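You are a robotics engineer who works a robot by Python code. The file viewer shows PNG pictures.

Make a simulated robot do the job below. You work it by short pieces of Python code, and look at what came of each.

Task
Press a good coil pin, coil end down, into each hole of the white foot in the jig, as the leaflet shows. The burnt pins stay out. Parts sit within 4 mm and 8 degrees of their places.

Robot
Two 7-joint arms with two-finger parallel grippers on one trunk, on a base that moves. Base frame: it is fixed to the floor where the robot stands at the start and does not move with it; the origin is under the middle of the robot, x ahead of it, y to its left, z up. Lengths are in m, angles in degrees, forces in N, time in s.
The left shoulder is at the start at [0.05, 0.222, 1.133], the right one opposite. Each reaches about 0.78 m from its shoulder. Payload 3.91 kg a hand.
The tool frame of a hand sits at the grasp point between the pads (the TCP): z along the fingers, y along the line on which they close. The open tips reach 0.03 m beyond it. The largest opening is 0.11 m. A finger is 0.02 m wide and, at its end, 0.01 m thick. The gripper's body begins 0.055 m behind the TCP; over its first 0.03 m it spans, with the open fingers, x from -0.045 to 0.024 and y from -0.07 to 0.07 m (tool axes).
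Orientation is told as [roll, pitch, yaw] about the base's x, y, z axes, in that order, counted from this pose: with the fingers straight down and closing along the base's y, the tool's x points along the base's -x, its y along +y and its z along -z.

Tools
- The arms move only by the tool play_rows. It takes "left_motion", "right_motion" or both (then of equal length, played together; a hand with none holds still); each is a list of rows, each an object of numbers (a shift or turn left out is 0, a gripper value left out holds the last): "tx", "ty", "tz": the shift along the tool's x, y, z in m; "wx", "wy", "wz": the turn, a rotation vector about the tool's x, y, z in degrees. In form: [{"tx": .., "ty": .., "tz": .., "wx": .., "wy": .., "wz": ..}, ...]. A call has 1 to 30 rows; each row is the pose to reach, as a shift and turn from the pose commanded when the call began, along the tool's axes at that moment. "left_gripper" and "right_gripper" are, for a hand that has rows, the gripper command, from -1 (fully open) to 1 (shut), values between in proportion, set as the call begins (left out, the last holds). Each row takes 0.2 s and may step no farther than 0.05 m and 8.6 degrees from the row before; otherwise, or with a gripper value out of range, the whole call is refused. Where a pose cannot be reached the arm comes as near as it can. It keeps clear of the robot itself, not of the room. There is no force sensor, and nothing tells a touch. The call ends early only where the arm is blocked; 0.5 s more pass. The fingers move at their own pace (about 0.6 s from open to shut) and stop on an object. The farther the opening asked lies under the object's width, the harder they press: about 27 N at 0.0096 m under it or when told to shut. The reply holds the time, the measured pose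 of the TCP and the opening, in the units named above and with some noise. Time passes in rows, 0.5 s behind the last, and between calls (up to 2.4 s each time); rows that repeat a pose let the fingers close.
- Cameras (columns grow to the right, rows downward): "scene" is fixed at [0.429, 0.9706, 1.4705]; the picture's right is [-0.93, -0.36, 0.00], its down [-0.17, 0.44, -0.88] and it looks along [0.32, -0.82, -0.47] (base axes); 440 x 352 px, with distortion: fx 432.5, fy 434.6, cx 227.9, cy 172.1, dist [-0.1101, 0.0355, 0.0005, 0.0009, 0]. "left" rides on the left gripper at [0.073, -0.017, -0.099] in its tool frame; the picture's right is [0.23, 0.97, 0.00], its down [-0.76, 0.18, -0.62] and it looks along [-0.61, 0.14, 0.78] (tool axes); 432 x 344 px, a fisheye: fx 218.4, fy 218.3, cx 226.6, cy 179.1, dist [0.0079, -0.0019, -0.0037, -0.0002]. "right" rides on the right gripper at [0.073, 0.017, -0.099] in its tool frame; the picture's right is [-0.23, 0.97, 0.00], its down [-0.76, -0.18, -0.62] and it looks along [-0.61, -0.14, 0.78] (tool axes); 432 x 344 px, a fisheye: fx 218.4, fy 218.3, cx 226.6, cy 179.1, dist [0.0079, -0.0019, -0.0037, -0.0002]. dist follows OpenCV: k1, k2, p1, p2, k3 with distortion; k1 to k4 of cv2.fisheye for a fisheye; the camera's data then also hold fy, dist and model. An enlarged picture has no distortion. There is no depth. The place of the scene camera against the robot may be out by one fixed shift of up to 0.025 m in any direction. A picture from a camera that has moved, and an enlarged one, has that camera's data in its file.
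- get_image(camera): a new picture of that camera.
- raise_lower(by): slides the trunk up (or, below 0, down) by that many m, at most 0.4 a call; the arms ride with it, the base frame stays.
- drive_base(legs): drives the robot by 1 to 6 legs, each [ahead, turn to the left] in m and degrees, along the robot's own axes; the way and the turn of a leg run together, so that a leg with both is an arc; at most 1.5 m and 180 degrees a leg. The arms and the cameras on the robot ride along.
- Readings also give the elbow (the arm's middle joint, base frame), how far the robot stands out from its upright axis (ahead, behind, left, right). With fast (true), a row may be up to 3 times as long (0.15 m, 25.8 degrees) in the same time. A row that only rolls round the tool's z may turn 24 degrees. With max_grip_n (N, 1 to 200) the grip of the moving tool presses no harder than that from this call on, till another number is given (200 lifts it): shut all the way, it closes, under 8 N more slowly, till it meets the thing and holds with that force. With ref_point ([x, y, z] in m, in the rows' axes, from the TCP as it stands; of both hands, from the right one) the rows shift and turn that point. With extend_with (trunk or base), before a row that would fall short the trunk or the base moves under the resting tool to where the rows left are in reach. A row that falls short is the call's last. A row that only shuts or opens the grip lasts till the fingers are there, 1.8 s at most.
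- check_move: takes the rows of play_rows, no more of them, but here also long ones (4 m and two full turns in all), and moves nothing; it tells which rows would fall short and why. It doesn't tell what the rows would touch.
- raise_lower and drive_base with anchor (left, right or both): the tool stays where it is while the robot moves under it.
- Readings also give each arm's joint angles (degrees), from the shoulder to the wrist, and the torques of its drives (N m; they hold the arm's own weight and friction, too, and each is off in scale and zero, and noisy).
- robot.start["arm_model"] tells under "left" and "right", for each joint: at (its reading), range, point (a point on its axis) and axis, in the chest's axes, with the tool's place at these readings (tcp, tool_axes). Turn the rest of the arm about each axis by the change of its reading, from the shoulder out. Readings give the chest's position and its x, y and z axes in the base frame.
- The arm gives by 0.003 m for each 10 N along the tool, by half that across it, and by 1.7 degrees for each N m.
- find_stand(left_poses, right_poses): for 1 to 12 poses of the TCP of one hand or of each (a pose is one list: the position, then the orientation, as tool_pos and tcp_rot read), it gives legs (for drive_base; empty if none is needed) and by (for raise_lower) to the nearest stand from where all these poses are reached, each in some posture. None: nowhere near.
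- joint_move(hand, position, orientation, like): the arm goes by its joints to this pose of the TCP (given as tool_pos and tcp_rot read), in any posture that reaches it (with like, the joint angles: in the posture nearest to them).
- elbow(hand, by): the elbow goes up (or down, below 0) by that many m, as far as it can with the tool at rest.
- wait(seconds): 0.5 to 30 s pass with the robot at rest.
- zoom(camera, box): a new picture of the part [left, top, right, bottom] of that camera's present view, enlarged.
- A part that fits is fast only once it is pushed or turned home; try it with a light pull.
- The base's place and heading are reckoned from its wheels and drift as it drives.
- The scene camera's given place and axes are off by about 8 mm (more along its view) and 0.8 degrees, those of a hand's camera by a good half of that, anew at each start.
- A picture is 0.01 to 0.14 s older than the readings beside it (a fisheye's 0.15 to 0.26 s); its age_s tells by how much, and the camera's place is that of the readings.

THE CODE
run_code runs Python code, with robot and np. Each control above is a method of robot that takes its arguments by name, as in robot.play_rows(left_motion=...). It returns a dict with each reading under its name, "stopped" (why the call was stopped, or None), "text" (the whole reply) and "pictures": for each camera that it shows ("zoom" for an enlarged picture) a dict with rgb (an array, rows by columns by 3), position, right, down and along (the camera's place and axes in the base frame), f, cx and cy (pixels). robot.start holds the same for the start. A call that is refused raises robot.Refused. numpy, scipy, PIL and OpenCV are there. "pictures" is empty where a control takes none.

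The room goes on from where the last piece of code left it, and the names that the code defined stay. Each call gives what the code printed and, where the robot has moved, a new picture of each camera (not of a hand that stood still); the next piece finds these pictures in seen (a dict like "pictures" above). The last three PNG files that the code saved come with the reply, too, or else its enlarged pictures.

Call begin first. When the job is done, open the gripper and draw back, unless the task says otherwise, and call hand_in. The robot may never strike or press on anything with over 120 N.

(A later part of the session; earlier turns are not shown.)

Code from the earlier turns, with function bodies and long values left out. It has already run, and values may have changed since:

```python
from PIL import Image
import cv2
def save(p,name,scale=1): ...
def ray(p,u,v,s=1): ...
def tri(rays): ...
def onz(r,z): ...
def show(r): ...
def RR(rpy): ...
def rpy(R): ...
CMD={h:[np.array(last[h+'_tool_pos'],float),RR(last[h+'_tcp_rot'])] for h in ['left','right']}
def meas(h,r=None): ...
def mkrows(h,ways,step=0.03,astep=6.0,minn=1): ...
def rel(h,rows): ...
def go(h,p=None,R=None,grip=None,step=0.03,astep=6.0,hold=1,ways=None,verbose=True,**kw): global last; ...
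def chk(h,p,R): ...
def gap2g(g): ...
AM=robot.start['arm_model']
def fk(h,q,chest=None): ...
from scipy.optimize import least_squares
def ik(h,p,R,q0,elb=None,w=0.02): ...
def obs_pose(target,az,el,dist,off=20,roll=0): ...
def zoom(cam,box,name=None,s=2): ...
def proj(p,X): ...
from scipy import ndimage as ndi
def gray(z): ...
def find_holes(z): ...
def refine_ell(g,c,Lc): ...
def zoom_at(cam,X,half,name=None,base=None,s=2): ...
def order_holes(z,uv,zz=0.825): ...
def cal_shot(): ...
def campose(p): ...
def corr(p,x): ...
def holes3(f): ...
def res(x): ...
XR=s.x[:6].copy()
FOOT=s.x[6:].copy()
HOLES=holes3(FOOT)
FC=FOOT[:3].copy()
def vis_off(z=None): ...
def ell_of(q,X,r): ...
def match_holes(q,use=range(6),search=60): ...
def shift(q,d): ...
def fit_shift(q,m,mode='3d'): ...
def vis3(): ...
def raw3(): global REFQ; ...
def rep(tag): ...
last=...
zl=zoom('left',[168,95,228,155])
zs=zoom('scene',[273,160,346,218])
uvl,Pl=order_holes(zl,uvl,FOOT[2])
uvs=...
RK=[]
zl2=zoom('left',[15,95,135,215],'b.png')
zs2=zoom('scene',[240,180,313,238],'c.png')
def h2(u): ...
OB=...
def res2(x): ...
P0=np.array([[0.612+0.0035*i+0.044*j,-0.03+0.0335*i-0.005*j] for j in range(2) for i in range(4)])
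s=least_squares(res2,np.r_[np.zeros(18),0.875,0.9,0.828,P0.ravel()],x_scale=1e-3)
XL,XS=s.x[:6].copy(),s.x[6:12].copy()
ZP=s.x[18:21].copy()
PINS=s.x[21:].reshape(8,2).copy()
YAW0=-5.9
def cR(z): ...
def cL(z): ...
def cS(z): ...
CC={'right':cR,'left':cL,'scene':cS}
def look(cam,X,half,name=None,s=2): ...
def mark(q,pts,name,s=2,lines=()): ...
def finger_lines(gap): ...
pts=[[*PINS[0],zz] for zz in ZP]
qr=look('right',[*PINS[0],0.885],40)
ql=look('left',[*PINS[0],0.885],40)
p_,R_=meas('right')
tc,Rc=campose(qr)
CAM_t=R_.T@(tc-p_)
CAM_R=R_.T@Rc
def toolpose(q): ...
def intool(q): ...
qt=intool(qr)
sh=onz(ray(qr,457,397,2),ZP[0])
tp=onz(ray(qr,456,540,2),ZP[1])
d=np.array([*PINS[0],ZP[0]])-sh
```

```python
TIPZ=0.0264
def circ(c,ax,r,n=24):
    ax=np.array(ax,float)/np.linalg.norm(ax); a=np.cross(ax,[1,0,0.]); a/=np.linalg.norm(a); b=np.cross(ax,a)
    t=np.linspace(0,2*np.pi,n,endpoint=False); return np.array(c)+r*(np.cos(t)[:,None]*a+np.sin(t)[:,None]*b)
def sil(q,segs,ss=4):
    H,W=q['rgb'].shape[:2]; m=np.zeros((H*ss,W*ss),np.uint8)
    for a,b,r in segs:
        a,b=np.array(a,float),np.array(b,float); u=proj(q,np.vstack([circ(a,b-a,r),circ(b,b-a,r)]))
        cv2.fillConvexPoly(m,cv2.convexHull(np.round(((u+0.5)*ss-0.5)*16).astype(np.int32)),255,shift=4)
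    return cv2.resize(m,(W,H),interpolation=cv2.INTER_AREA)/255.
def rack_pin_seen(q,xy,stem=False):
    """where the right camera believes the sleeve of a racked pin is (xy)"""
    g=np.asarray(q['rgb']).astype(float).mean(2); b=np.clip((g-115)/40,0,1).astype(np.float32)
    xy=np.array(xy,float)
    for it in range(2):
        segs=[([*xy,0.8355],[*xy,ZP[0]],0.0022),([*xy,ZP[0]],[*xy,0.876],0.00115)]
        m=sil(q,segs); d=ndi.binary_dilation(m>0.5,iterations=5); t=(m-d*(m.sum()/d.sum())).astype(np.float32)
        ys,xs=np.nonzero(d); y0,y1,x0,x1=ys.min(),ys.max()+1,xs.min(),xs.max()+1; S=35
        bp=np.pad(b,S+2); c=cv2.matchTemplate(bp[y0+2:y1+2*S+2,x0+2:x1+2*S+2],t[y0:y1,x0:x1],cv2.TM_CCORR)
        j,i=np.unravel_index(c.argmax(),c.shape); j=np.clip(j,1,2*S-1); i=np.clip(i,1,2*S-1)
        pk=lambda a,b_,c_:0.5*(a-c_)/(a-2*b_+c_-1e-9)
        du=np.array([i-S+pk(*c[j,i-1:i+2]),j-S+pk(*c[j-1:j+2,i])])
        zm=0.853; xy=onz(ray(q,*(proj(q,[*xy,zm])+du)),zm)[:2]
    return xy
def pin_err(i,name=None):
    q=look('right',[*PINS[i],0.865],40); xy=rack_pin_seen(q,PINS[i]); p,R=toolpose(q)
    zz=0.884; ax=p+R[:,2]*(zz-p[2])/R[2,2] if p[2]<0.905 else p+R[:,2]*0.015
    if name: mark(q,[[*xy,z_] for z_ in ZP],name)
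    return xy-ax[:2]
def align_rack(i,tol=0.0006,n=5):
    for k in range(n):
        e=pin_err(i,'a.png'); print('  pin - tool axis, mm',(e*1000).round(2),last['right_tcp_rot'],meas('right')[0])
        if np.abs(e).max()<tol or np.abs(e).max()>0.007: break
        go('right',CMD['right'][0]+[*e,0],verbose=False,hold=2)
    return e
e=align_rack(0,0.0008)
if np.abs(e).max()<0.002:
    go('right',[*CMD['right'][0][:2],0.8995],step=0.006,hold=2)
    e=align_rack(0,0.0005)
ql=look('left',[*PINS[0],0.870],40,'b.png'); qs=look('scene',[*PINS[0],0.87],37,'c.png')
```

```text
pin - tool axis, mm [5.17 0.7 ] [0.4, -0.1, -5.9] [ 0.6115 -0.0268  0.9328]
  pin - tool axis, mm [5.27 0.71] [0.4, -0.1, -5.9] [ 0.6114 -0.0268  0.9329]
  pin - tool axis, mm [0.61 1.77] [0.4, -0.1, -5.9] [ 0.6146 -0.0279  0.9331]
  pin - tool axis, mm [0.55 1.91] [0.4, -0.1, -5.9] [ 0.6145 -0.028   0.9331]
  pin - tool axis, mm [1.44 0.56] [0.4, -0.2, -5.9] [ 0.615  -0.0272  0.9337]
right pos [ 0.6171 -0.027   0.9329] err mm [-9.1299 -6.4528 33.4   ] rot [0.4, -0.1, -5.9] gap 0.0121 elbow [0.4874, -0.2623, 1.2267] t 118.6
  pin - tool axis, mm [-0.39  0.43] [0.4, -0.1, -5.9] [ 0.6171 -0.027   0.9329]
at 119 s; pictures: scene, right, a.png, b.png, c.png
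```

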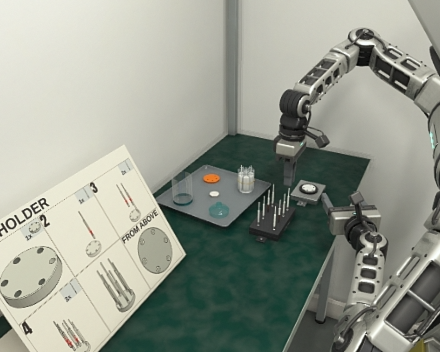

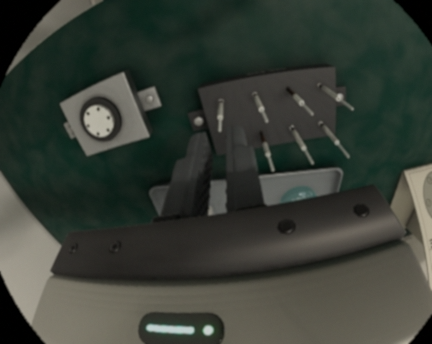

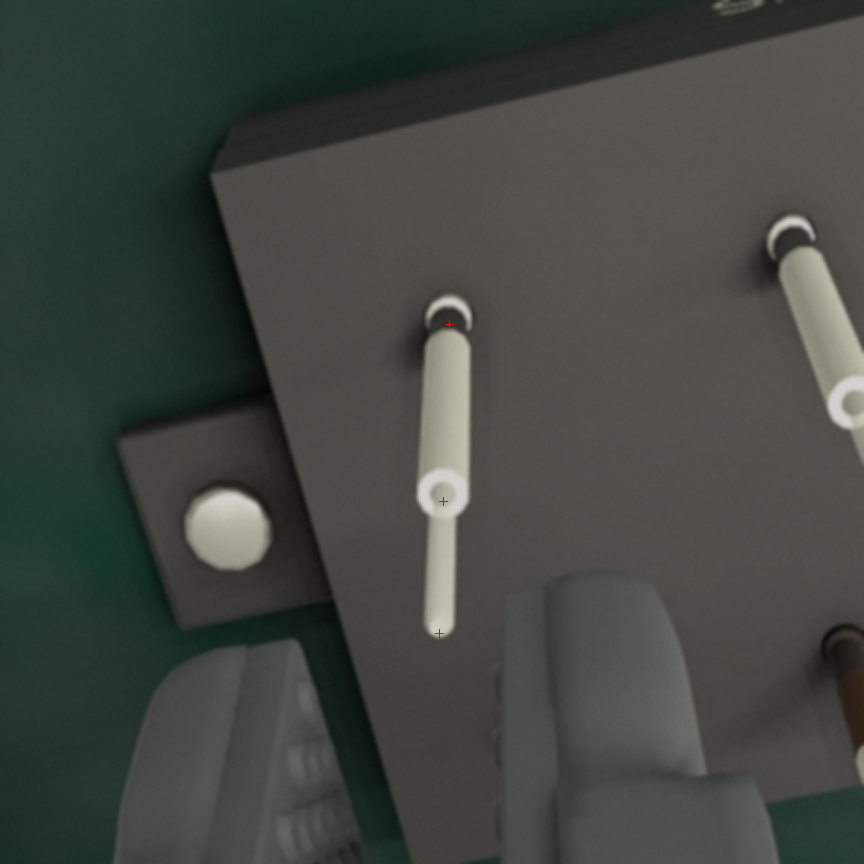

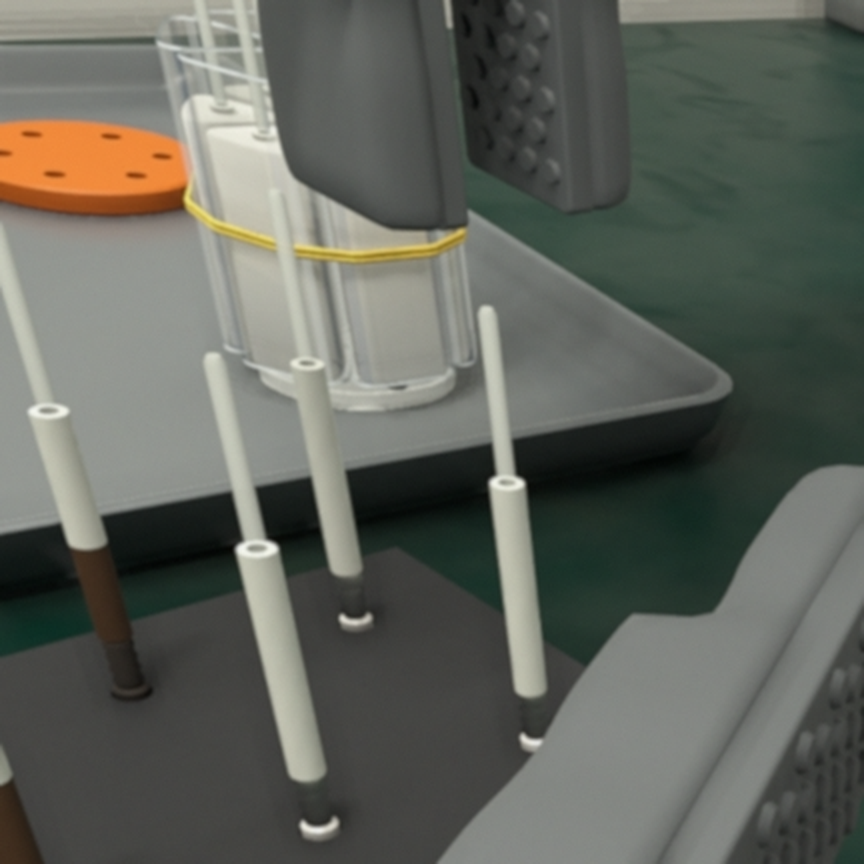

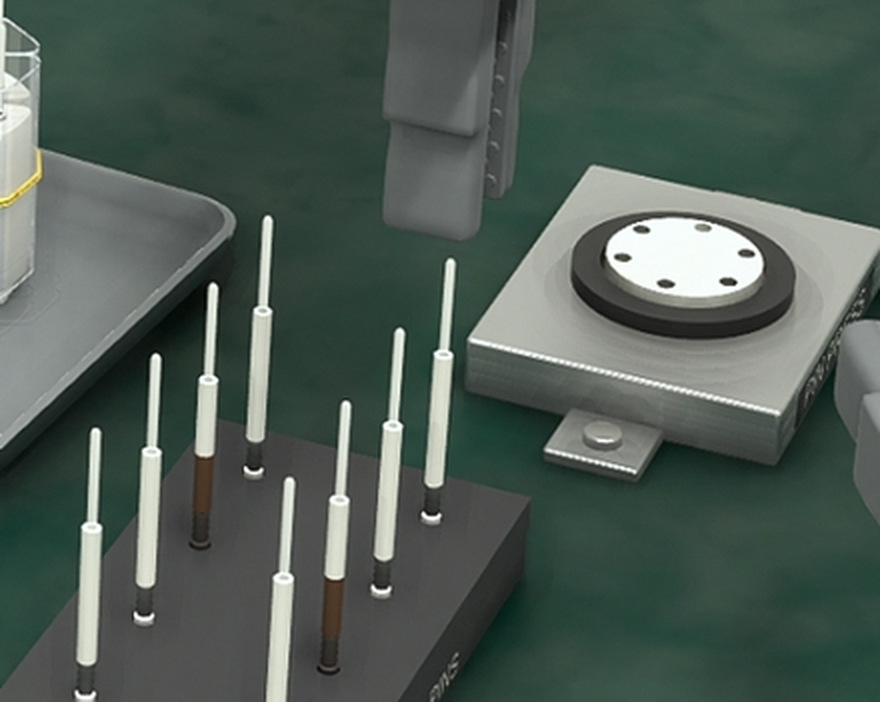

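```python
print(last['text']); print({k:v for k,v in last.items() if k not in('text','pictures')}.keys())
print(CMD['right'])
print(robot.check_move(right_motion=[dict(tz=0.01),dict(tz=0.02),dict(tz=0.033)])['text'])
```

```text
time_s: 118.6
left_tool_pos: [0.4698, 0.0293, 0.9099]
left_tcp_rot: [139.6, 89.9, -105.5]
left_finger_gap: 0.0699
left_joint angles: [31.9, 36.6, -89.7, 128.1, -55.3, -25.8, -92.8]
left_joint torques: [6.2, -0.11, 3.25, 4.04, -0.36, -0.08, 0.2]
left_elbow: [0.3811, 0.4887, 0.9182]
right_tool_pos: [0.6171, -0.027, 0.9329]
right_tcp_rot: [0.4, -0.1, -5.9]
right_finger_gap: 0.0121
right_joint angles: [-66.5, 146.9, 59.0, 107.1, -75.3, 67.8, -108.5]
right_joint torques: [11.93, -0.14, 5.56, -1.44, 0.07, 0.05, -0.04]
right_elbow: [0.4874, -0.2623, 1.2267]
right hand out of reach, approached as far as the arm can: row 1 (row 1: joint 1, 2 at its end (1 is at the shoulder); short by 0.006 m and 0.0 degrees)
right joints allow a turn about the tool's z of: [280.0, -60.0]
trunk travel left (down, up): [-0.375, 0.107]
robot x, y, heading: [0.2005, 0.1058, -0.5]
stands out: [0.466, 0.293, 0.441, 0.44]
chest position: [0.1974, 0.1068, 1.1322]
chest axes: [[1.0, -0.0032, 0.0], [0.0032, 1.0, 0.0], [0.0, 0.0, 1.0]]
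dict_keys(['stopped', 'time_s', 'left_tool_pos', 'left_tcp_rot', 'left_finger_gap', 'left_joint angles', 'left_joint torques', 'left_elbow', 'right_tool_pos', 'right_tcp_rot', 'right_finger_gap', 'right_joint angles', 'right_joint torques', 'right_elbow', 'right hand out of reach, approached as far as the arm can', "right joints allow a turn about the tool's z of", 'trunk travel left (down, up)', 'robot x, y, heading', 'stands out', 'chest position', 'chest axes'])
[array([ 0.6262, -0.0205,  0.8995]), array([[-0.9947,  0.1028,  0.    ],
       [ 0.1028,  0.9947,  0.    ],
       [ 0.    ,  0.    , -1.    ]])]
right hand would fall short: row 1, 2, 3 (row 1: joint 1, 2 at its end (1 is at the shoulder); short by 0.006 m and 0.0 degrees; another posture of the arm reaches the last pose; with extend_with the robot looks for a place from which the rows are in reach)
at 119 s; pictures: scene
```

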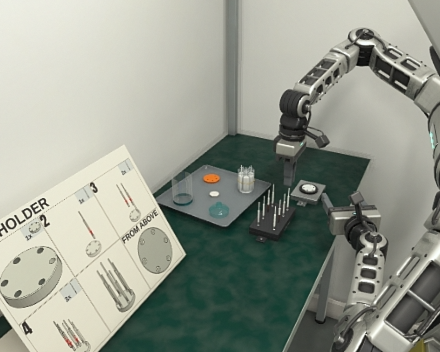

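```python
CMD['right']=[meas('right')[0],RR([0,0,YAW0])]
RNG=np.array(AM['right']['range'])
def margin(q): return np.minimum(q-RNG[:,0],RNG[:,1]-q)
targets={'A0':([*PINS[0],0.9],YAW0),'B3':([*PINS[7],0.9],YAW0),'A3':([*PINS[3],0.9],YAW0),'jig':([0.58,-0.17,0.9],YAW0)}
for nm,(p,y) in targets.items():
    print(nm)
    seen_=[]
    for ez in [0.95,1.05,1.15,1.25]:
      for q0 in [[100,40,100,110,60,90,100],[60,30,80,110,60,90,0],[-45,125,35,118,-76,63,-130],[60,30,80,110,-120,-90,0]]:
        q,e,pts=ik('right',np.array(p),RR([0,0,y]),np.array(q0,float),elb=np.array([0.45,-0.35,ez]),w=0.05)
        if e<0.003 and not any(np.abs(q-s_).max()<6 for s_ in seen_):
            seen_.append(q); print('  ',q.round(0),'elbow',pts[3].round(3),'margin',margin(q).min().round(0))
```

```text
A0
B3
A3
jig
   [ -63.  120.   49.  117.  -86.   69. -123.] elbow [ 0.396 -0.367  1.194] margin 3.0
   [ -49.  130.   28.  117.  -77.   55. -125.] elbow [ 0.408 -0.337  1.251] margin 17.0
at 119 s; pictures: none, as the robot has not moved
```

```python
def postures(p,R,h='right',n=40,seed=0):
    rg=np.random.default_rng(seed); RN=np.array(AM[h]['range']); out=[]
    for k in range(n):
        q0=rg.uniform(RN[:,0]+5,RN[:,1]-5); q,e,pts=ik(h,np.array(p),R,q0)
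        if e<0.003: out.append((q,pts[3]))
    return out
for dz in [0,-0.08]:
  for nm,(p,y) in targets.items():
    o=postures(np.array(p)-[0,0,dz],RR([0,0,y]),n=30)
    o.sort(key=lambda t:-margin(t[0]).min())
    print(nm,dz,len(o))
    k=0;sn=[]
    for q,el in o:
        if any(np.abs(q-s_).max()<20 for s_ in sn): continue
        sn.append(q); print('   ',q.round(0),(el+[0,0,dz]).round(3),margin(q).min().round(0)); k+=1
        if k>=5: break
```

```text
A0 0 13
    [  89.   38.  -97.  107.  -93.   83. -105.] [ 0.492 -0.286  1.126] 32.0
    [ 108.   33. -120.  107.  -81.   67. -106.] [ 0.495 -0.265  1.201] 27.0
    [ 82.  39. -88. 107.  83. -89.  74.] [ 0.489 -0.287  1.097] 26.0
    [  60.   34.  -61.  107.   69. -107.   70.] [ 0.474 -0.267  1.012] 8.0
    [ 123.   22. -141.  107.  -65.   49. -112.] [ 0.491 -0.215  1.271] 6.0
B3 0 13
    [  85.   18.  -91.   84.  -94.   87. -107.] [ 0.535 -0.187  1.108] 28.0
    [ 105.   12. -119.   84.  108.  -67.   70.] [ 0.534 -0.163  1.198] 28.0
    [ 83.  18. -89.  84.  84. -89.  73.] [ 0.534 -0.187  1.099] 26.0
    [  63.   12.  -59.   84. -121.  109. -114.] [ 0.513 -0.16   1.006] 6.0
    [  60.   10.  -56.   84.   56. -111.   64.] [ 0.509 -0.153  0.995] 4.0
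A3 0 14
    [  98.   18. -108.   95.  -83.   74.  -99.] [ 0.534 -0.189  1.168] 39.0
    [ 82.  20. -88.  95. -98.  90. -99.] [ 0.53  -0.199  1.091] 25.0
    [ 75.  19. -80.  95.  77. -96.  80.] [ 0.525 -0.196  1.063] 19.0
    [ 122.    1. -140.   95.  -50.   47. -112.] [ 0.507 -0.111  1.278] 7.0
    [ 124.   -1. -143.   95.  135.  -45.   65.] [ 0.502 -0.101  1.285] 4.0
jig 0 12
    [  73.   66.  -78.  117.  -98.   90. -124.] [ 0.381 -0.379  1.094] 25.0
    [ 61.  64. -64. 117.  79. -95.  55.] [ 0.378 -0.376  1.069] 20.0
    [  51.   61.  -52.  117. -105.  100. -126.] [ 0.376 -0.369  1.043] 15.0
    [ 121.   58. -137.  117.  -84.   65. -123.] [ 0.398 -0.361  1.208] 10.0
    [  39.   55.  -36.  117.   69. -109.   51.] [ 0.374 -0.352  1.002] 6.0
A0 -0.08 12
    [ 114.   36. -112.  107.  107.  -77.   72.] [ 0.48  -0.275  1.148] 35.0
    [ 102.   38.  -97.  107.  -81.   88. -106.] [ 0.487 -0.286  1.099] 27.0
    [ 92.  39. -86. 107.  93. -95.  75.] [ 0.491 -0.286  1.063] 20.0
    [ 129.   28. -132.  107.  -60.   63. -115.] [ 0.465 -0.242  1.211] 15.0
    [  82.   37.  -73.  107.  -93.  104. -105.] [ 0.494 -0.28   1.023] 11.0
B3 -0.08 15
    [ 111.   15. -112.   84.  -68.   77. -111.] [ 0.523 -0.174  1.15 ] 35.0
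    [  93.   18.  -87.   84.  -88.   94. -107.] [ 0.536 -0.187  1.068] 21.0
    [  87.   17.  -79.   85.   86. -100.   73.] [ 0.537 -0.184  1.042] 15.0
    [ 127.    4. -137.   84.  139.  -60.   56.] [ 0.493 -0.121  1.22 ] 10.0
    [  76.   13.  -63.   84. -107.  112. -109.] [ 0.534 -0.166  0.989] 3.0
A3 -0.08 14
    [ 106.   19. -103.   95.  105.  -81.   79.] [ 0.524 -0.194  1.128] 34.0
    [ 92.  20. -86.  95. -87.  95. -99.] [ 0.533 -0.199  1.066] 20.0
    [  84.   19.  -76.   95.   86. -103.   81.] [ 0.534 -0.194  1.029] 12.0
    [ 137.   -1. -143.   95.  149.  -51.   55.] [ 0.463 -0.098  1.257] 4.0
    [ 137.   -2. -144.   95.  -30.   51. -126.] [ 0.461 -0.095  1.259] 3.0
jig -0.08 14
    [ 114.   65. -111.  117.  -80.   86. -124.] [ 0.38  -0.377  1.105] 27.0
    [-36. 129.  30. 117. 114. -66.  50.] [ 0.375 -0.34   1.201] 18.0
    [  82.   65.  -73.  117.  -89.  100. -123.] [ 0.387 -0.378  1.038] 15.0
    [-52. 119.  52. 117. 104. -79.  54.] [ 0.377 -0.369  1.139] 14.0
    [  66.   62.  -54.  117.   87. -108.   57.] [ 0.392 -0.371  1.001] 7.0
at 119 s; pictures: none, as the robot has not moved
```

```python
def go(h,p=None,R=None,grip=None,step=0.03,astep=6.0,hold=1,ways=None,verbose=True,**kw):
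    global last
    if ways is None:
        p=CMD[h][0] if p is None else np.array(p,float)
        R=CMD[h][1] if R is None else (RR(R) if np.ndim(R)==1 else R)
        ways=[(p,R)]
    rows=mkrows(h,ways,step,astep); rows+= [rows[-1]]*hold
    while rows:
        ch,rows=rows[:30],rows[30:]
        a={h+'_motion':rel(h,ch)}; a.update(kw)
        if grip is not None: a[h+'_gripper']=float(grip)
        last=robot.play_rows(**a)
        if last['stopped'] or 'out of reach' in last['text'] or 'short by' in last['text']:
            CMD[h]=list(meas(h)); print(last['text']); raise RuntimeError('move ended early: %s'%last['stopped'])
        CMD[h]=[ch[-1][0].copy(),ch[-1][1].copy()]
    pm,Rm=meas(h)
    if verbose: print(h,'pos',pm,'err mm',((pm-CMD[h][0])*1000).round(1),'rot',last[h+'_tcp_rot'],'gap',last[h+'_finger_gap'],'elbow',last[h+'_elbow'],'q',last[h+'_joint angles'],'t',last['time_s'])
    return True
go('right',CMD['right'][0]+[0,0,0.06])
go('right',[0.56,-0.10,1.12],[0,0,0])
last=robot.drive_base(legs=[[0,32]]); show(last)
p_,R_=meas('right'); q0=np.array(last['right_joint angles'])
qn,e,pts=ik('right',p_,R_,np.array([115,45,-105,120,-70,90,-115.]))
print(qn,e,pts[3])
for s_ in np.linspace(0,1,11):
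    a,b,pts,_=fk('right',q0+(qn-q0)*s_); print('   ',a,pts[3],pts[5])
```

```text
right pos [ 0.617  -0.0273  0.9933] err mm [-0.1 -0.3  0.4] rot [0.4, -0.2, -5.9] gap 0.0121 elbow [0.4712, -0.2709, 1.2518] q [-59.6, 145.9, 61.9, 106.4, -68.2, 74.1, -111.2] t 119.4
right pos [ 0.5589 -0.1022  1.1187] err mm [-1.1 -2.2 -1.3] rot [0.6, -0.1, 0.0] gap 0.0121 elbow [0.3874, -0.3333, 1.2753] q [-42.0, 129.2, 67.3, 112.8, -57.0, 93.4, -123.0] t 121.1
stopped None
time_s 123.3
left_tool_pos [0.4684, 0.1847, 0.9095]
left_tcp_rot [134.5, 89.8, -78.5]
left_finger_gap 0.0699
left_joint angles [31.7, 36.7, -89.6, 128.0, -55.5, -25.8, -92.7]
left_elbow [0.1501, 0.5275, 0.9189]
right_tool_pos [0.6139, 0.1217, 1.1189]
right_tcp_rot [0.6, -0.2, 31.9]
right_finger_gap 0.0121
right_joint angles [-42.0, 129.4, 67.3, 112.6, -57.0, 93.5, -123.0]
right_joint torques [9.17, 2.15, 4.97, -2.76, 0.04, 0.05, -0.06]
right_elbow [0.5929, -0.1696, 1.28]
robot x, y, heading [0.1989, 0.1046, 31.8]
stands out [0.409, 0.293, 0.441, 0.509]
chest position [0.1974, 0.1069, 1.1329]
[ 125.0468   52.7418  -96.8022  112.7527  -62.0095  100.5966 -118.5802] 5.706556293345666e-07 [ 0.6128 -0.1615  1.2436]
    [0.614  0.1211 1.1195] [ 0.5923 -0.1666  1.2787] [0.6147 0.1196 1.3095]
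    [0.6467 0.0606 1.1369] [ 0.5573 -0.2197  1.281 ] [0.6377 0.0538 1.3266]
    [0.6626 0.0076 1.1409] [ 0.5282 -0.2638  1.2607] [ 0.6532 -0.0128  1.3296]
    [ 0.6677 -0.0263  1.1305] [ 0.5116 -0.2936  1.2247] [ 0.6644 -0.0664  1.3162]
    [ 0.6677 -0.0344  1.1122] [ 0.5109 -0.3062  1.1829] [ 0.6752 -0.0954  1.292 ]
    [ 0.6646 -0.0178  1.0956] [ 0.5257 -0.3012  1.1461] [ 0.6862 -0.0945  1.2681]
    [0.6574 0.016  1.0872] [ 0.5518 -0.2813  1.1241] [ 0.6934 -0.0662  1.2547]
    [0.6452 0.0558 1.0882] [ 0.5818 -0.2513  1.1233] [ 0.6909 -0.0196  1.2565]
    [0.63   0.0912 1.0954] [ 0.6072 -0.2175  1.1454] [0.6748 0.0336 1.2709]
    [0.6175 0.1146 1.1055] [ 0.6196 -0.1858  1.1878] [0.6469 0.0826 1.2905]
    [0.6139 0.1217 1.1189] [ 0.6128 -0.1615  1.2436] [0.6143 0.1197 1.3089]
at 123 s; pictures: scene, right, left
```

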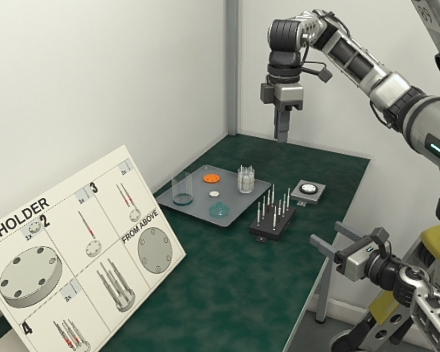

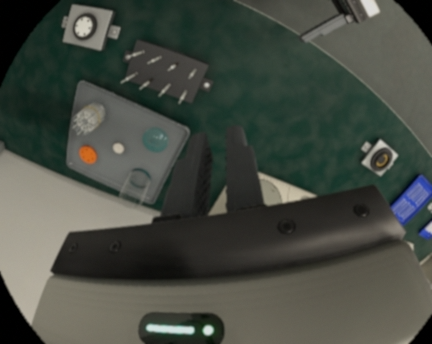

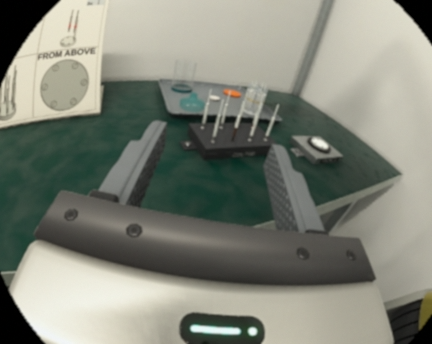

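```python
zoom('left',[0,0,130,130],'a.png')
last=robot.joint_move(hand='right',position=[float(v) for v in p_],orientation=[0,0,31.9],like=[float(v) for v in qn]); show(last)
if not last['stopped']:
    last=robot.drive_base(legs=[[0,-32]]); print(); show(last); print(last['chest axes'])
```

```text
stopped None
time_s 129.3
left_tool_pos [0.4682, 0.1847, 0.9097]
left_tcp_rot [151.2, 89.8, -61.7]
left_finger_gap 0.0699
left_joint angles [31.8, 36.6, -89.7, 128.0, -55.7, -25.8, -92.5]
left_elbow [0.1487, 0.5268, 0.923]
right_tool_pos [0.6129, 0.1221, 1.118]
right_tcp_rot [0.0, -0.2, 31.9]
right_finger_gap 0.0121
right_joint angles [127.4, 52.1, -99.6, 112.7, -61.3, 99.7, -119.0]
right_joint torques [8.56, -3.22, 5.33, -2.44, 0.08, 0.01, -0.03]
right_elbow [0.6122, -0.1614, 1.2498]
robot x, y, heading [0.1989, 0.1046, 31.8]
stands out [0.407, 0.293, 0.441, 0.509]
chest position [0.1976, 0.1073, 1.1333]

stopped None
time_s 131.4
left_tool_pos [0.4698, 0.0316, 0.9104]
left_tcp_rot [145.4, 89.9, -99.2]
left_finger_gap 0.0699
left_joint angles [31.7, 36.6, -89.7, 128.0, -55.7, -25.8, -92.6]
left_elbow [0.3785, 0.491, 0.9179]
right_tool_pos [0.5589, -0.0976, 1.1179]
right_tcp_rot [0.1, -0.2, 0.3]
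right_finger_gap 0.0121
right_joint angles [127.3, 52.3, -99.4, 112.8, -61.3, 99.7, -119.0]
right_joint torques [8.65, -3.74, 5.18, -2.9, 0.09, 0.13, -0.02]
right_elbow [0.4084, -0.3409, 1.2506]
robot x, y, heading [0.1937, 0.1039, -0.1]
stands out [0.407, 0.293, 0.441, 0.51]
chest position [0.1978, 0.1075, 1.1332]
[[1.0, 0.0023, 0.0], [-0.0023, 1.0, -0.0002], [0.0, 0.0002, 1.0]]
at 131 s; pictures: scene, right, left, a.png
```

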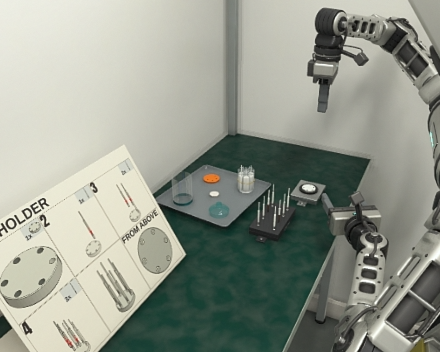

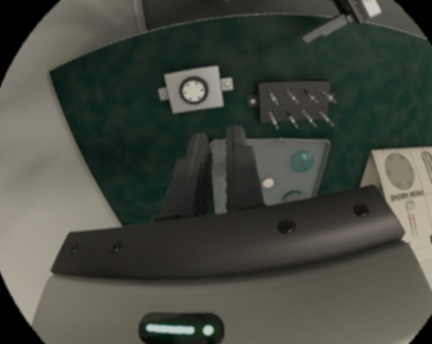

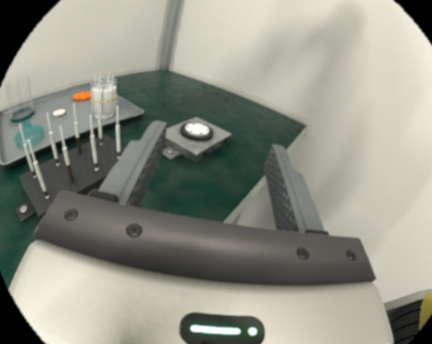

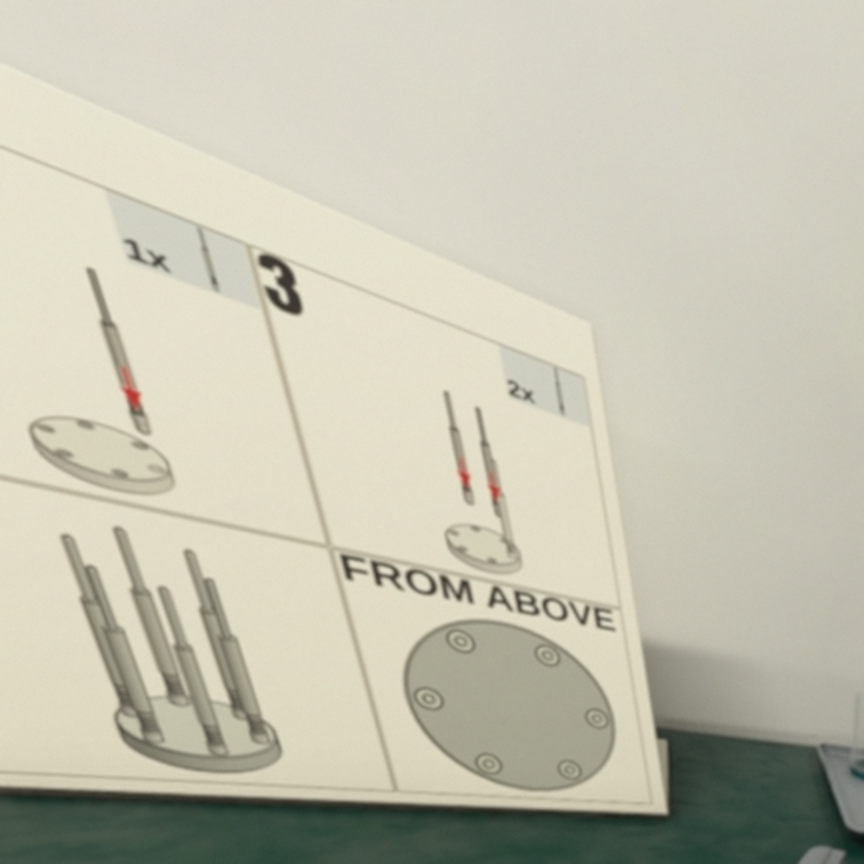

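```python
CMD['right']=[meas('right')[0],RR([0,0,0.3])]; CMD['left']=list(meas('left'))
go('right',[0.572,-0.162,0.96],[0,0,YAW0],hold=2,step=0.02)
print(last['stands out'])
def foot_fit(cam,half=38,name=None,use=range(6),X=None):
    q=look(cam,FC if X is None else X,half,name); m=match_holes(q,use); d,e=fit_shift(q,m); return q,m,d,e
for cam,half,nm in [('right',38,'a.png'),('left',30,'b.png'),('scene',37,'c.png')]:
    q,m,d,e=foot_fit(cam,half,nm); print(cam,list(m),d*1000,e, (np.array([HOLES[k]-onz(ray(q,*m[k]),FOOT[2]) for k in m]).mean(0)*1000))
for i in [0,1,3,4,6,7]: print(i,chk('right',[*PINS[i],0.9],[0,0,YAW0]))
```

```text
right pos [ 0.5735 -0.1631  0.9617] err mm [ 1.5 -1.1  1.7] rot [0.3, 0.2, -5.9] gap 0.0121 elbow [0.3828, -0.3785, 1.1775] q [110.4, 65.6, -110.2, 119.5, -83.2, 84.5, -122.1] t 133.7
[0.423, 0.293, 0.441, 0.553]
right [0, 1, 2, 3, 4, 5] [-1.3238 -0.4239 -0.2017] 0.20146246323170658 [-1.3914 -0.404   0.    ]
left [0, 1, 2, 3, 4, 5] [-2.2645 -1.7542  1.4029] 0.1397388715658088 [-0.9537 -4.2636  0.    ]
scene [0, 1, 2, 3, 4, 5] [-0.5202  3.1851  1.8475] 0.07339033177798046 [-0.0537 -0.074   0.    ]
0 every row is in reach
1 every row is in reach
3 every row is in reach
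4 every row is in reach
6 every row is in reach
7 every row is in reach
at 134 s; pictures: scene, right, left, a.png, b.png, c.png
```

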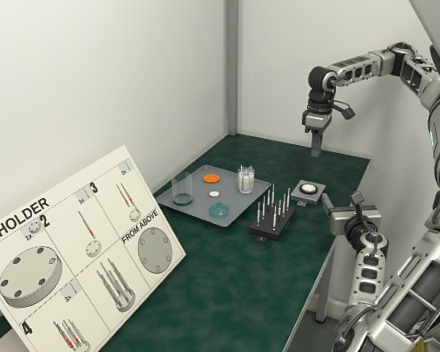

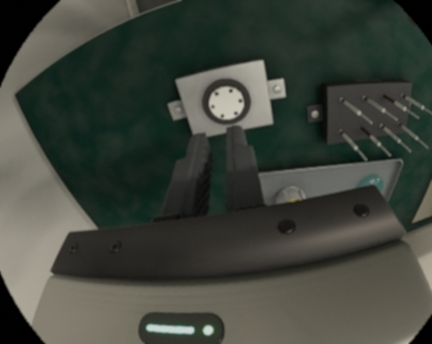

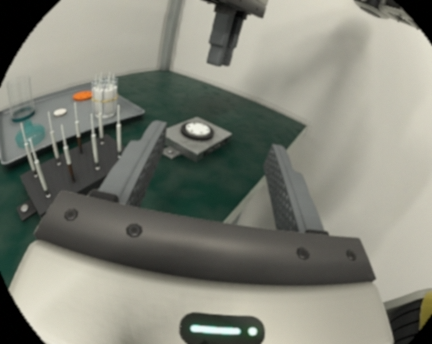

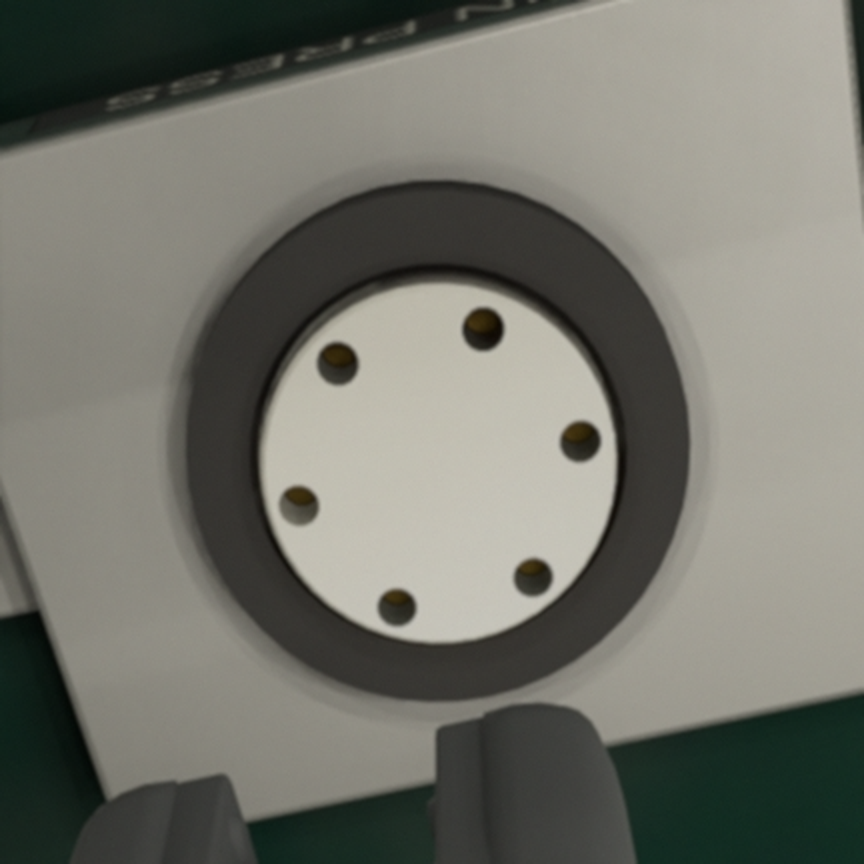

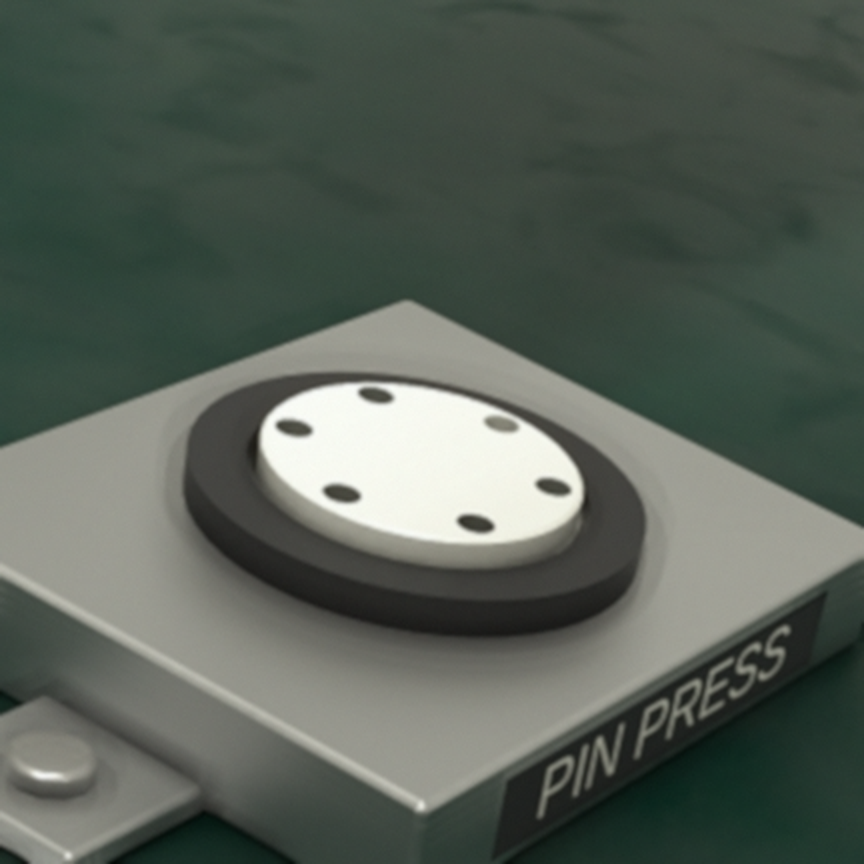

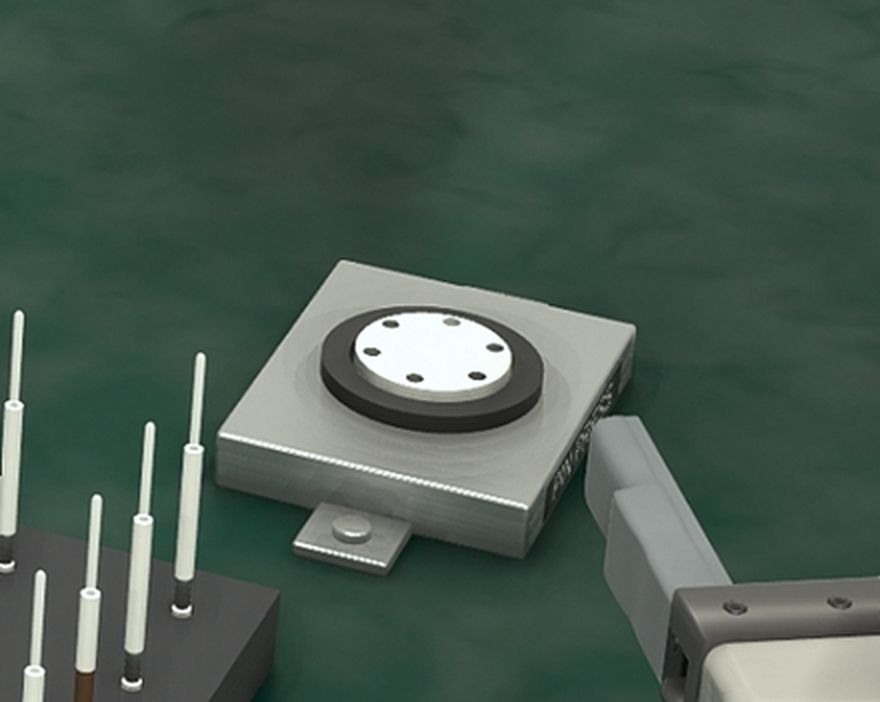

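```python
def ncc_shift(b,t,S=35):
    ys,xs=np.nonzero(t); y0,y1,x0,x1=ys.min(),ys.max()+1,xs.min(),xs.max()+1
    bp=np.pad(b.astype(np.float32),S+2); c=cv2.matchTemplate(bp[y0+2:y1+2*S+2,x0+2:x1+2*S+2],t[y0:y1,x0:x1].astype(np.float32),cv2.TM_CCORR)
    j,i=np.unravel_index(c.argmax(),c.shape); j=np.clip(j,1,2*S-1); i=np.clip(i,1,2*S-1)
    pk=lambda a,b_,c_:0.5*(a-c_)/(a-2*b_+c_-1e-9)
    return np.array([i-S+pk(*c[j,i-1:i+2]),j-S+pk(*c[j-1:j+2,i])])
def rack_pin_seen(q,xy):
    g=np.asarray(q['rgb']).astype(float).mean(2); b=np.clip((g-115)/40,0,1); xy=np.array(xy,float)
    for it in range(2):
        m=sil(q,[([*xy,0.845],[*xy,ZP[0]],0.0022),([*xy,ZP[0]],[*xy,0.893],0.00115)])
        w=sil(q,[([*xy,0.858],[*xy,0.874],0.0036)])
        xy=onz(ray(q,*(proj(q,[*xy,ZP[0]])+ncc_shift(b,(2*m-1)*w))),ZP[0])[:2]
    return xy
go('right',ways=[(np.array([*PINS[0],0.96]),RR([0,0,YAW0])),(np.array([PINS[0][0]+0.001,PINS[0][1],0.928]),RR([0,0,YAW0]))],hold=2,step=0.02)
e=align_rack(0,0.0009,3)
if np.abs(e).max()<0.002:
    go('right',[*CMD['right'][0][:2],0.8995],step=0.006,hold=2)
    e=align_rack(0,0.0005,4)
ql=look('left',[*PINS[0],0.870],40,'b.png'); qs=look('scene',[*PINS[0],0.87],37,'c.png')
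```

```text
right pos [ 0.6155 -0.0264  0.9294] err mm [ 1.3 -0.2  1.4] rot [0.4, -0.1, -5.8] gap 0.0121 elbow [0.4923, -0.2804, 1.1863] q [104.3, 37.2, -109.9, 107.9, -82.4, 75.8, -106.4] t 136.2
  pin - tool axis, mm [0.74 2.7 ] [0.4, -0.1, -5.8] [ 0.6155 -0.0264  0.9294]
  pin - tool axis, mm [0.8  0.29] [0.4, -0.1, -5.8] [ 0.6152 -0.0245  0.9304]
right pos [ 0.6157 -0.0245  0.8992] err mm [ 0.8 -1.  -0.3] rot [0.4, -0.1, -5.8] gap 0.0121 elbow [0.4961, -0.2728, 1.1694] q [100.9, 36.2, -111.4, 107.1, -85.9, 72.9, -105.5] t 138.4
  pin - tool axis, mm [-6.65  2.82] [0.4, -0.1, -5.8] [ 0.6157 -0.0245  0.8992]
  pin - tool axis, mm [12.32 -4.  ] [0.4, -0.1, -5.8] [ 0.6083 -0.0219  0.901 ]
at 139 s; pictures: scene, right, a.png, b.png, c.png
```

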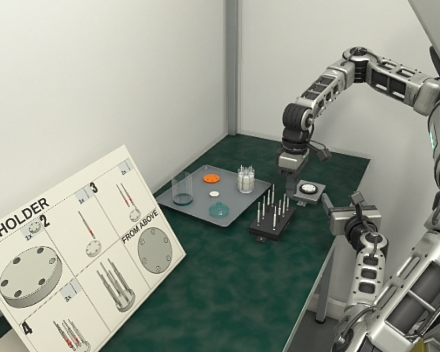

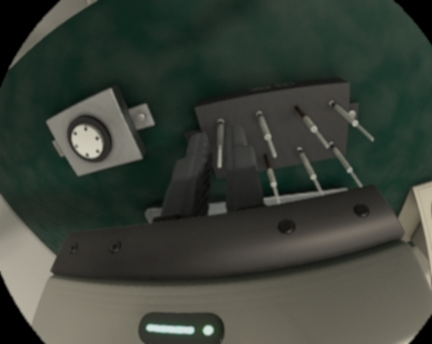

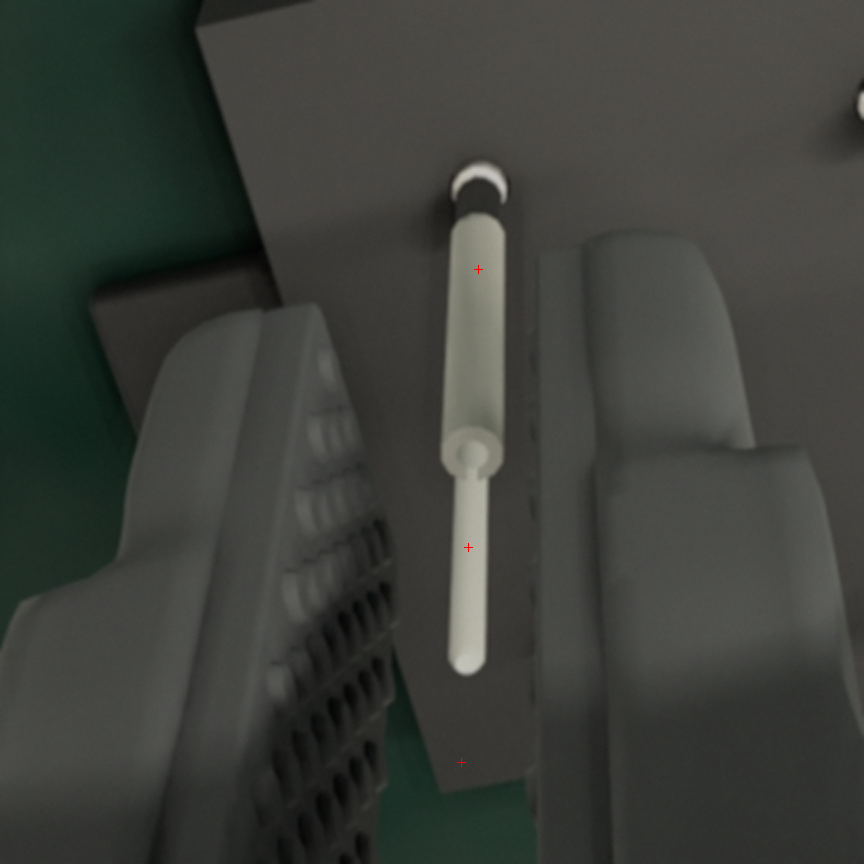

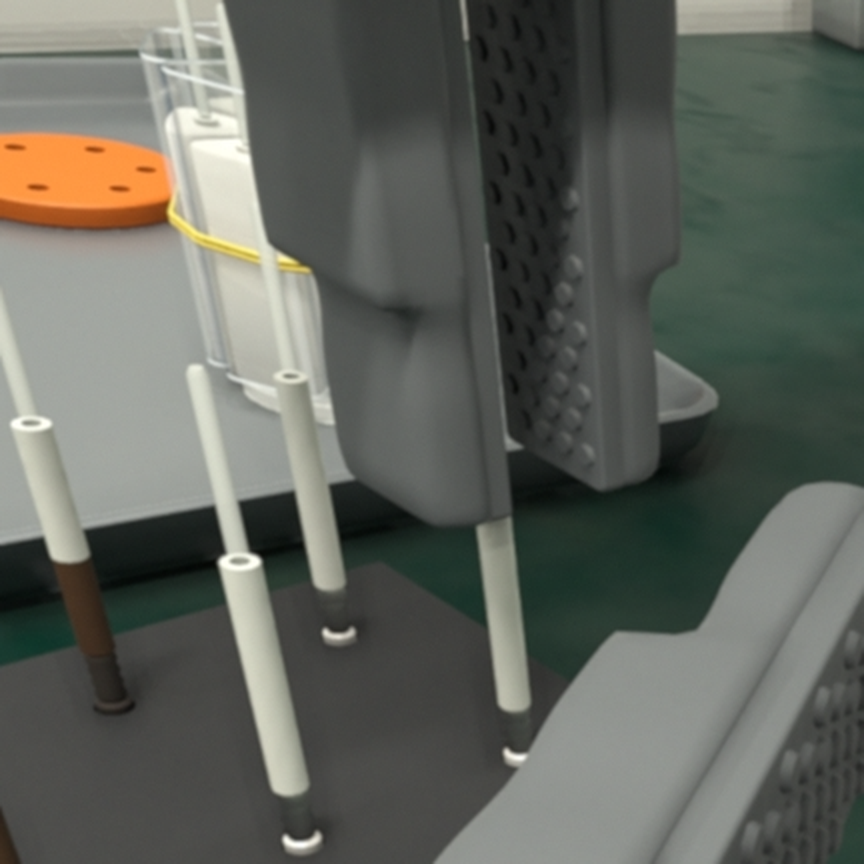

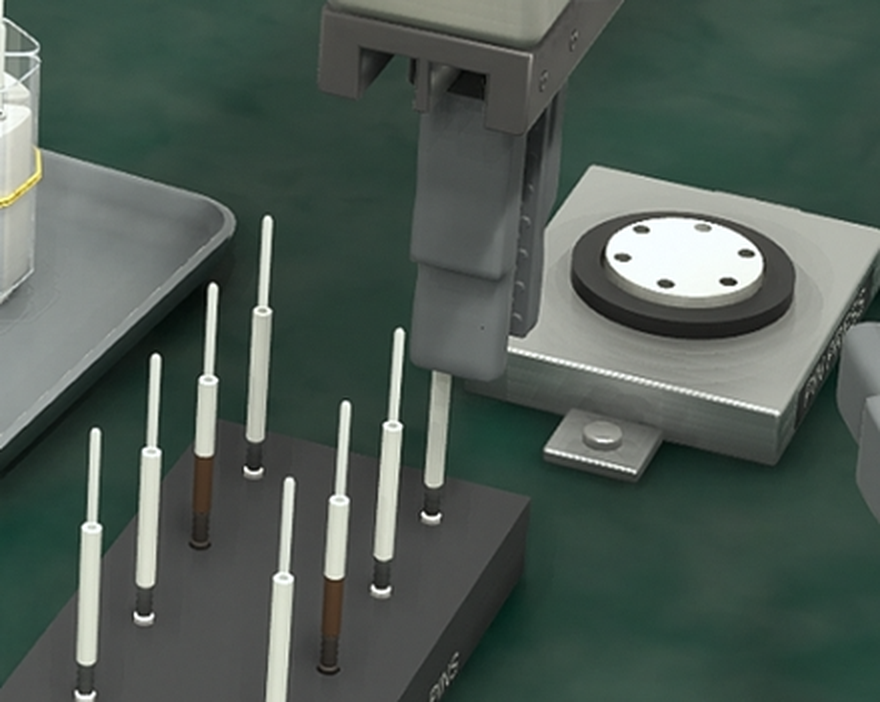

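```python
def grads(a,s=1.0):
    return ndi.gaussian_filter(a,s,order=(0,1)),ndi.gaussian_filter(a,s,order=(1,0))
def edge_shift(q,m,w=None,S=35):
    g=np.log(np.asarray(q['rgb']).astype(float).mean(2)+10); gx,gy=grads(g); n=np.hypot(gx,gy); k=1/np.sqrt(n**2+0.08**2); gx,gy=gx*k,gy*k
    tx,ty=grads(m,0.8)
    if w is not None: tx,ty=tx*w,ty*w
    ys,xs=np.nonzero(np.hypot(tx,ty)>1e-3); y0,y1,x0,x1=ys.min(),ys.max()+1,xs.min(),xs.max()+1; c=0
    for b,t in ((gx,tx),(gy,ty)):
        bp=np.pad(b.astype(np.float32),S); c=c+cv2.matchTemplate(bp[y0:y1+2*S,x0:x1+2*S],t[y0:y1,x0:x1].astype(np.float32),cv2.TM_CCORR)
    j,i=np.unravel_index(c.argmax(),c.shape); j=np.clip(j,1,2*S-1); i=np.clip(i,1,2*S-1)
    pk=lambda a,b_,c_:0.5*(a-c_)/(a-2*b_+c_-1e-9)
    return np.array([i-S+pk(*c[j,i-1:i+2]),j-S+pk(*c[j-1:j+2,i])]), c.max()/np.hypot(tx,ty).sum()
def rack_segs(xy): return [([*xy,0.8345],[*xy,ZP[0]],0.0022),([*xy,ZP[0]],[*xy,0.8938],0.00115)]
def rack_pin_seen(q,xy):
    xy=np.array(xy,float)
    for it in range(2):
        du,sc_=edge_shift(q,sil(q,rack_segs(xy)))
        xy=onz(ray(q,*(proj(q,[*xy,ZP[0]])+du)),ZP[0])[:2]
    return xy,sc_
def overlay(q,m,name,s=2):
    im=cv2.resize(np.asarray(q['rgb']).astype(np.uint8),None,fx=s,fy=s,interpolation=cv2.INTER_CUBIC)
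    mm=cv2.resize(m,None,fx=s,fy=s,interpolation=cv2.INTER_LINEAR)>0.5
    e=mm&~ndi.binary_erosion(mm); e&=(np.add.outer(np.arange(e.shape[0]),np.arange(e.shape[1]))%4<2); im[e]=(255,0,0); Image.fromarray(im).save(name)
def pin_err(i,name=None):
    q=look('right',[*PINS[i],0.865],40); xy,sc_=rack_pin_seen(q,PINS[i]); p,R=toolpose(q)
    ax=p+R[:,2]*0.015
    if name: overlay(q,sil(q,rack_segs(xy)),name)
    return xy-ax[:2],sc_
def align_rack(i,tol=0.0006,n=5,cap=0.005):
    for k in range(n+1):
        e,sc_=pin_err(i,'a.png'); print('  pin - tool axis, mm',(e*1000).round(2),'score',round(sc_,2),last['right_tcp_rot'],meas('right')[0])
        if (abs(e[0])<2*tol and abs(e[1])<tol) or np.abs(e).max()>cap or sc_<0.5 or k==n: break
        go('right',CMD['right'][0]+[*e,0],verbose=False,hold=2)
    return e
print(pin_err(0,'b.png'))
go('right',CMD['right'][0]+[0.00665+0.0005,-0.00282,0],hold=2,step=0.004)
e=align_rack(0,0.0004,3,0.002)
ql=look('left',[*PINS[0],0.870],40,'c.png')
```

```text
(array([ 0.0053, -0.0013]), np.float64(0.7677337779441185))
right pos [ 0.6164 -0.0246  0.9   ] err mm [ 1.  -1.1  0.5] rot [0.4, 0.0, -5.8] gap 0.0121 elbow [0.4961, -0.2728, 1.1694] q [100.8, 36.3, -111.2, 107.1, -85.9, 73.1, -105.5] t 140.4
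  pin - tool axis, mm [-0.36  0.87] score 0.77 [0.4, 0.0, -5.8] [ 0.6164 -0.0246  0.9   ]
  pin - tool axis, mm [0.33 0.7 ] score 0.8 [0.4, -0.1, -5.8] [ 0.6157 -0.0238  0.9014]
  pin - tool axis, mm [-1.44 -0.11] score 0.76 [0.4, -0.1, -5.8] [ 0.6164 -0.0235  0.9005]
  pin - tool axis, mm [ 0.39 -0.89] score 0.77 [0.4, -0.1, -5.7] [ 0.6145 -0.0232  0.9001]
at 143 s; pictures: scene, right, b.png, a.png, c.png
```

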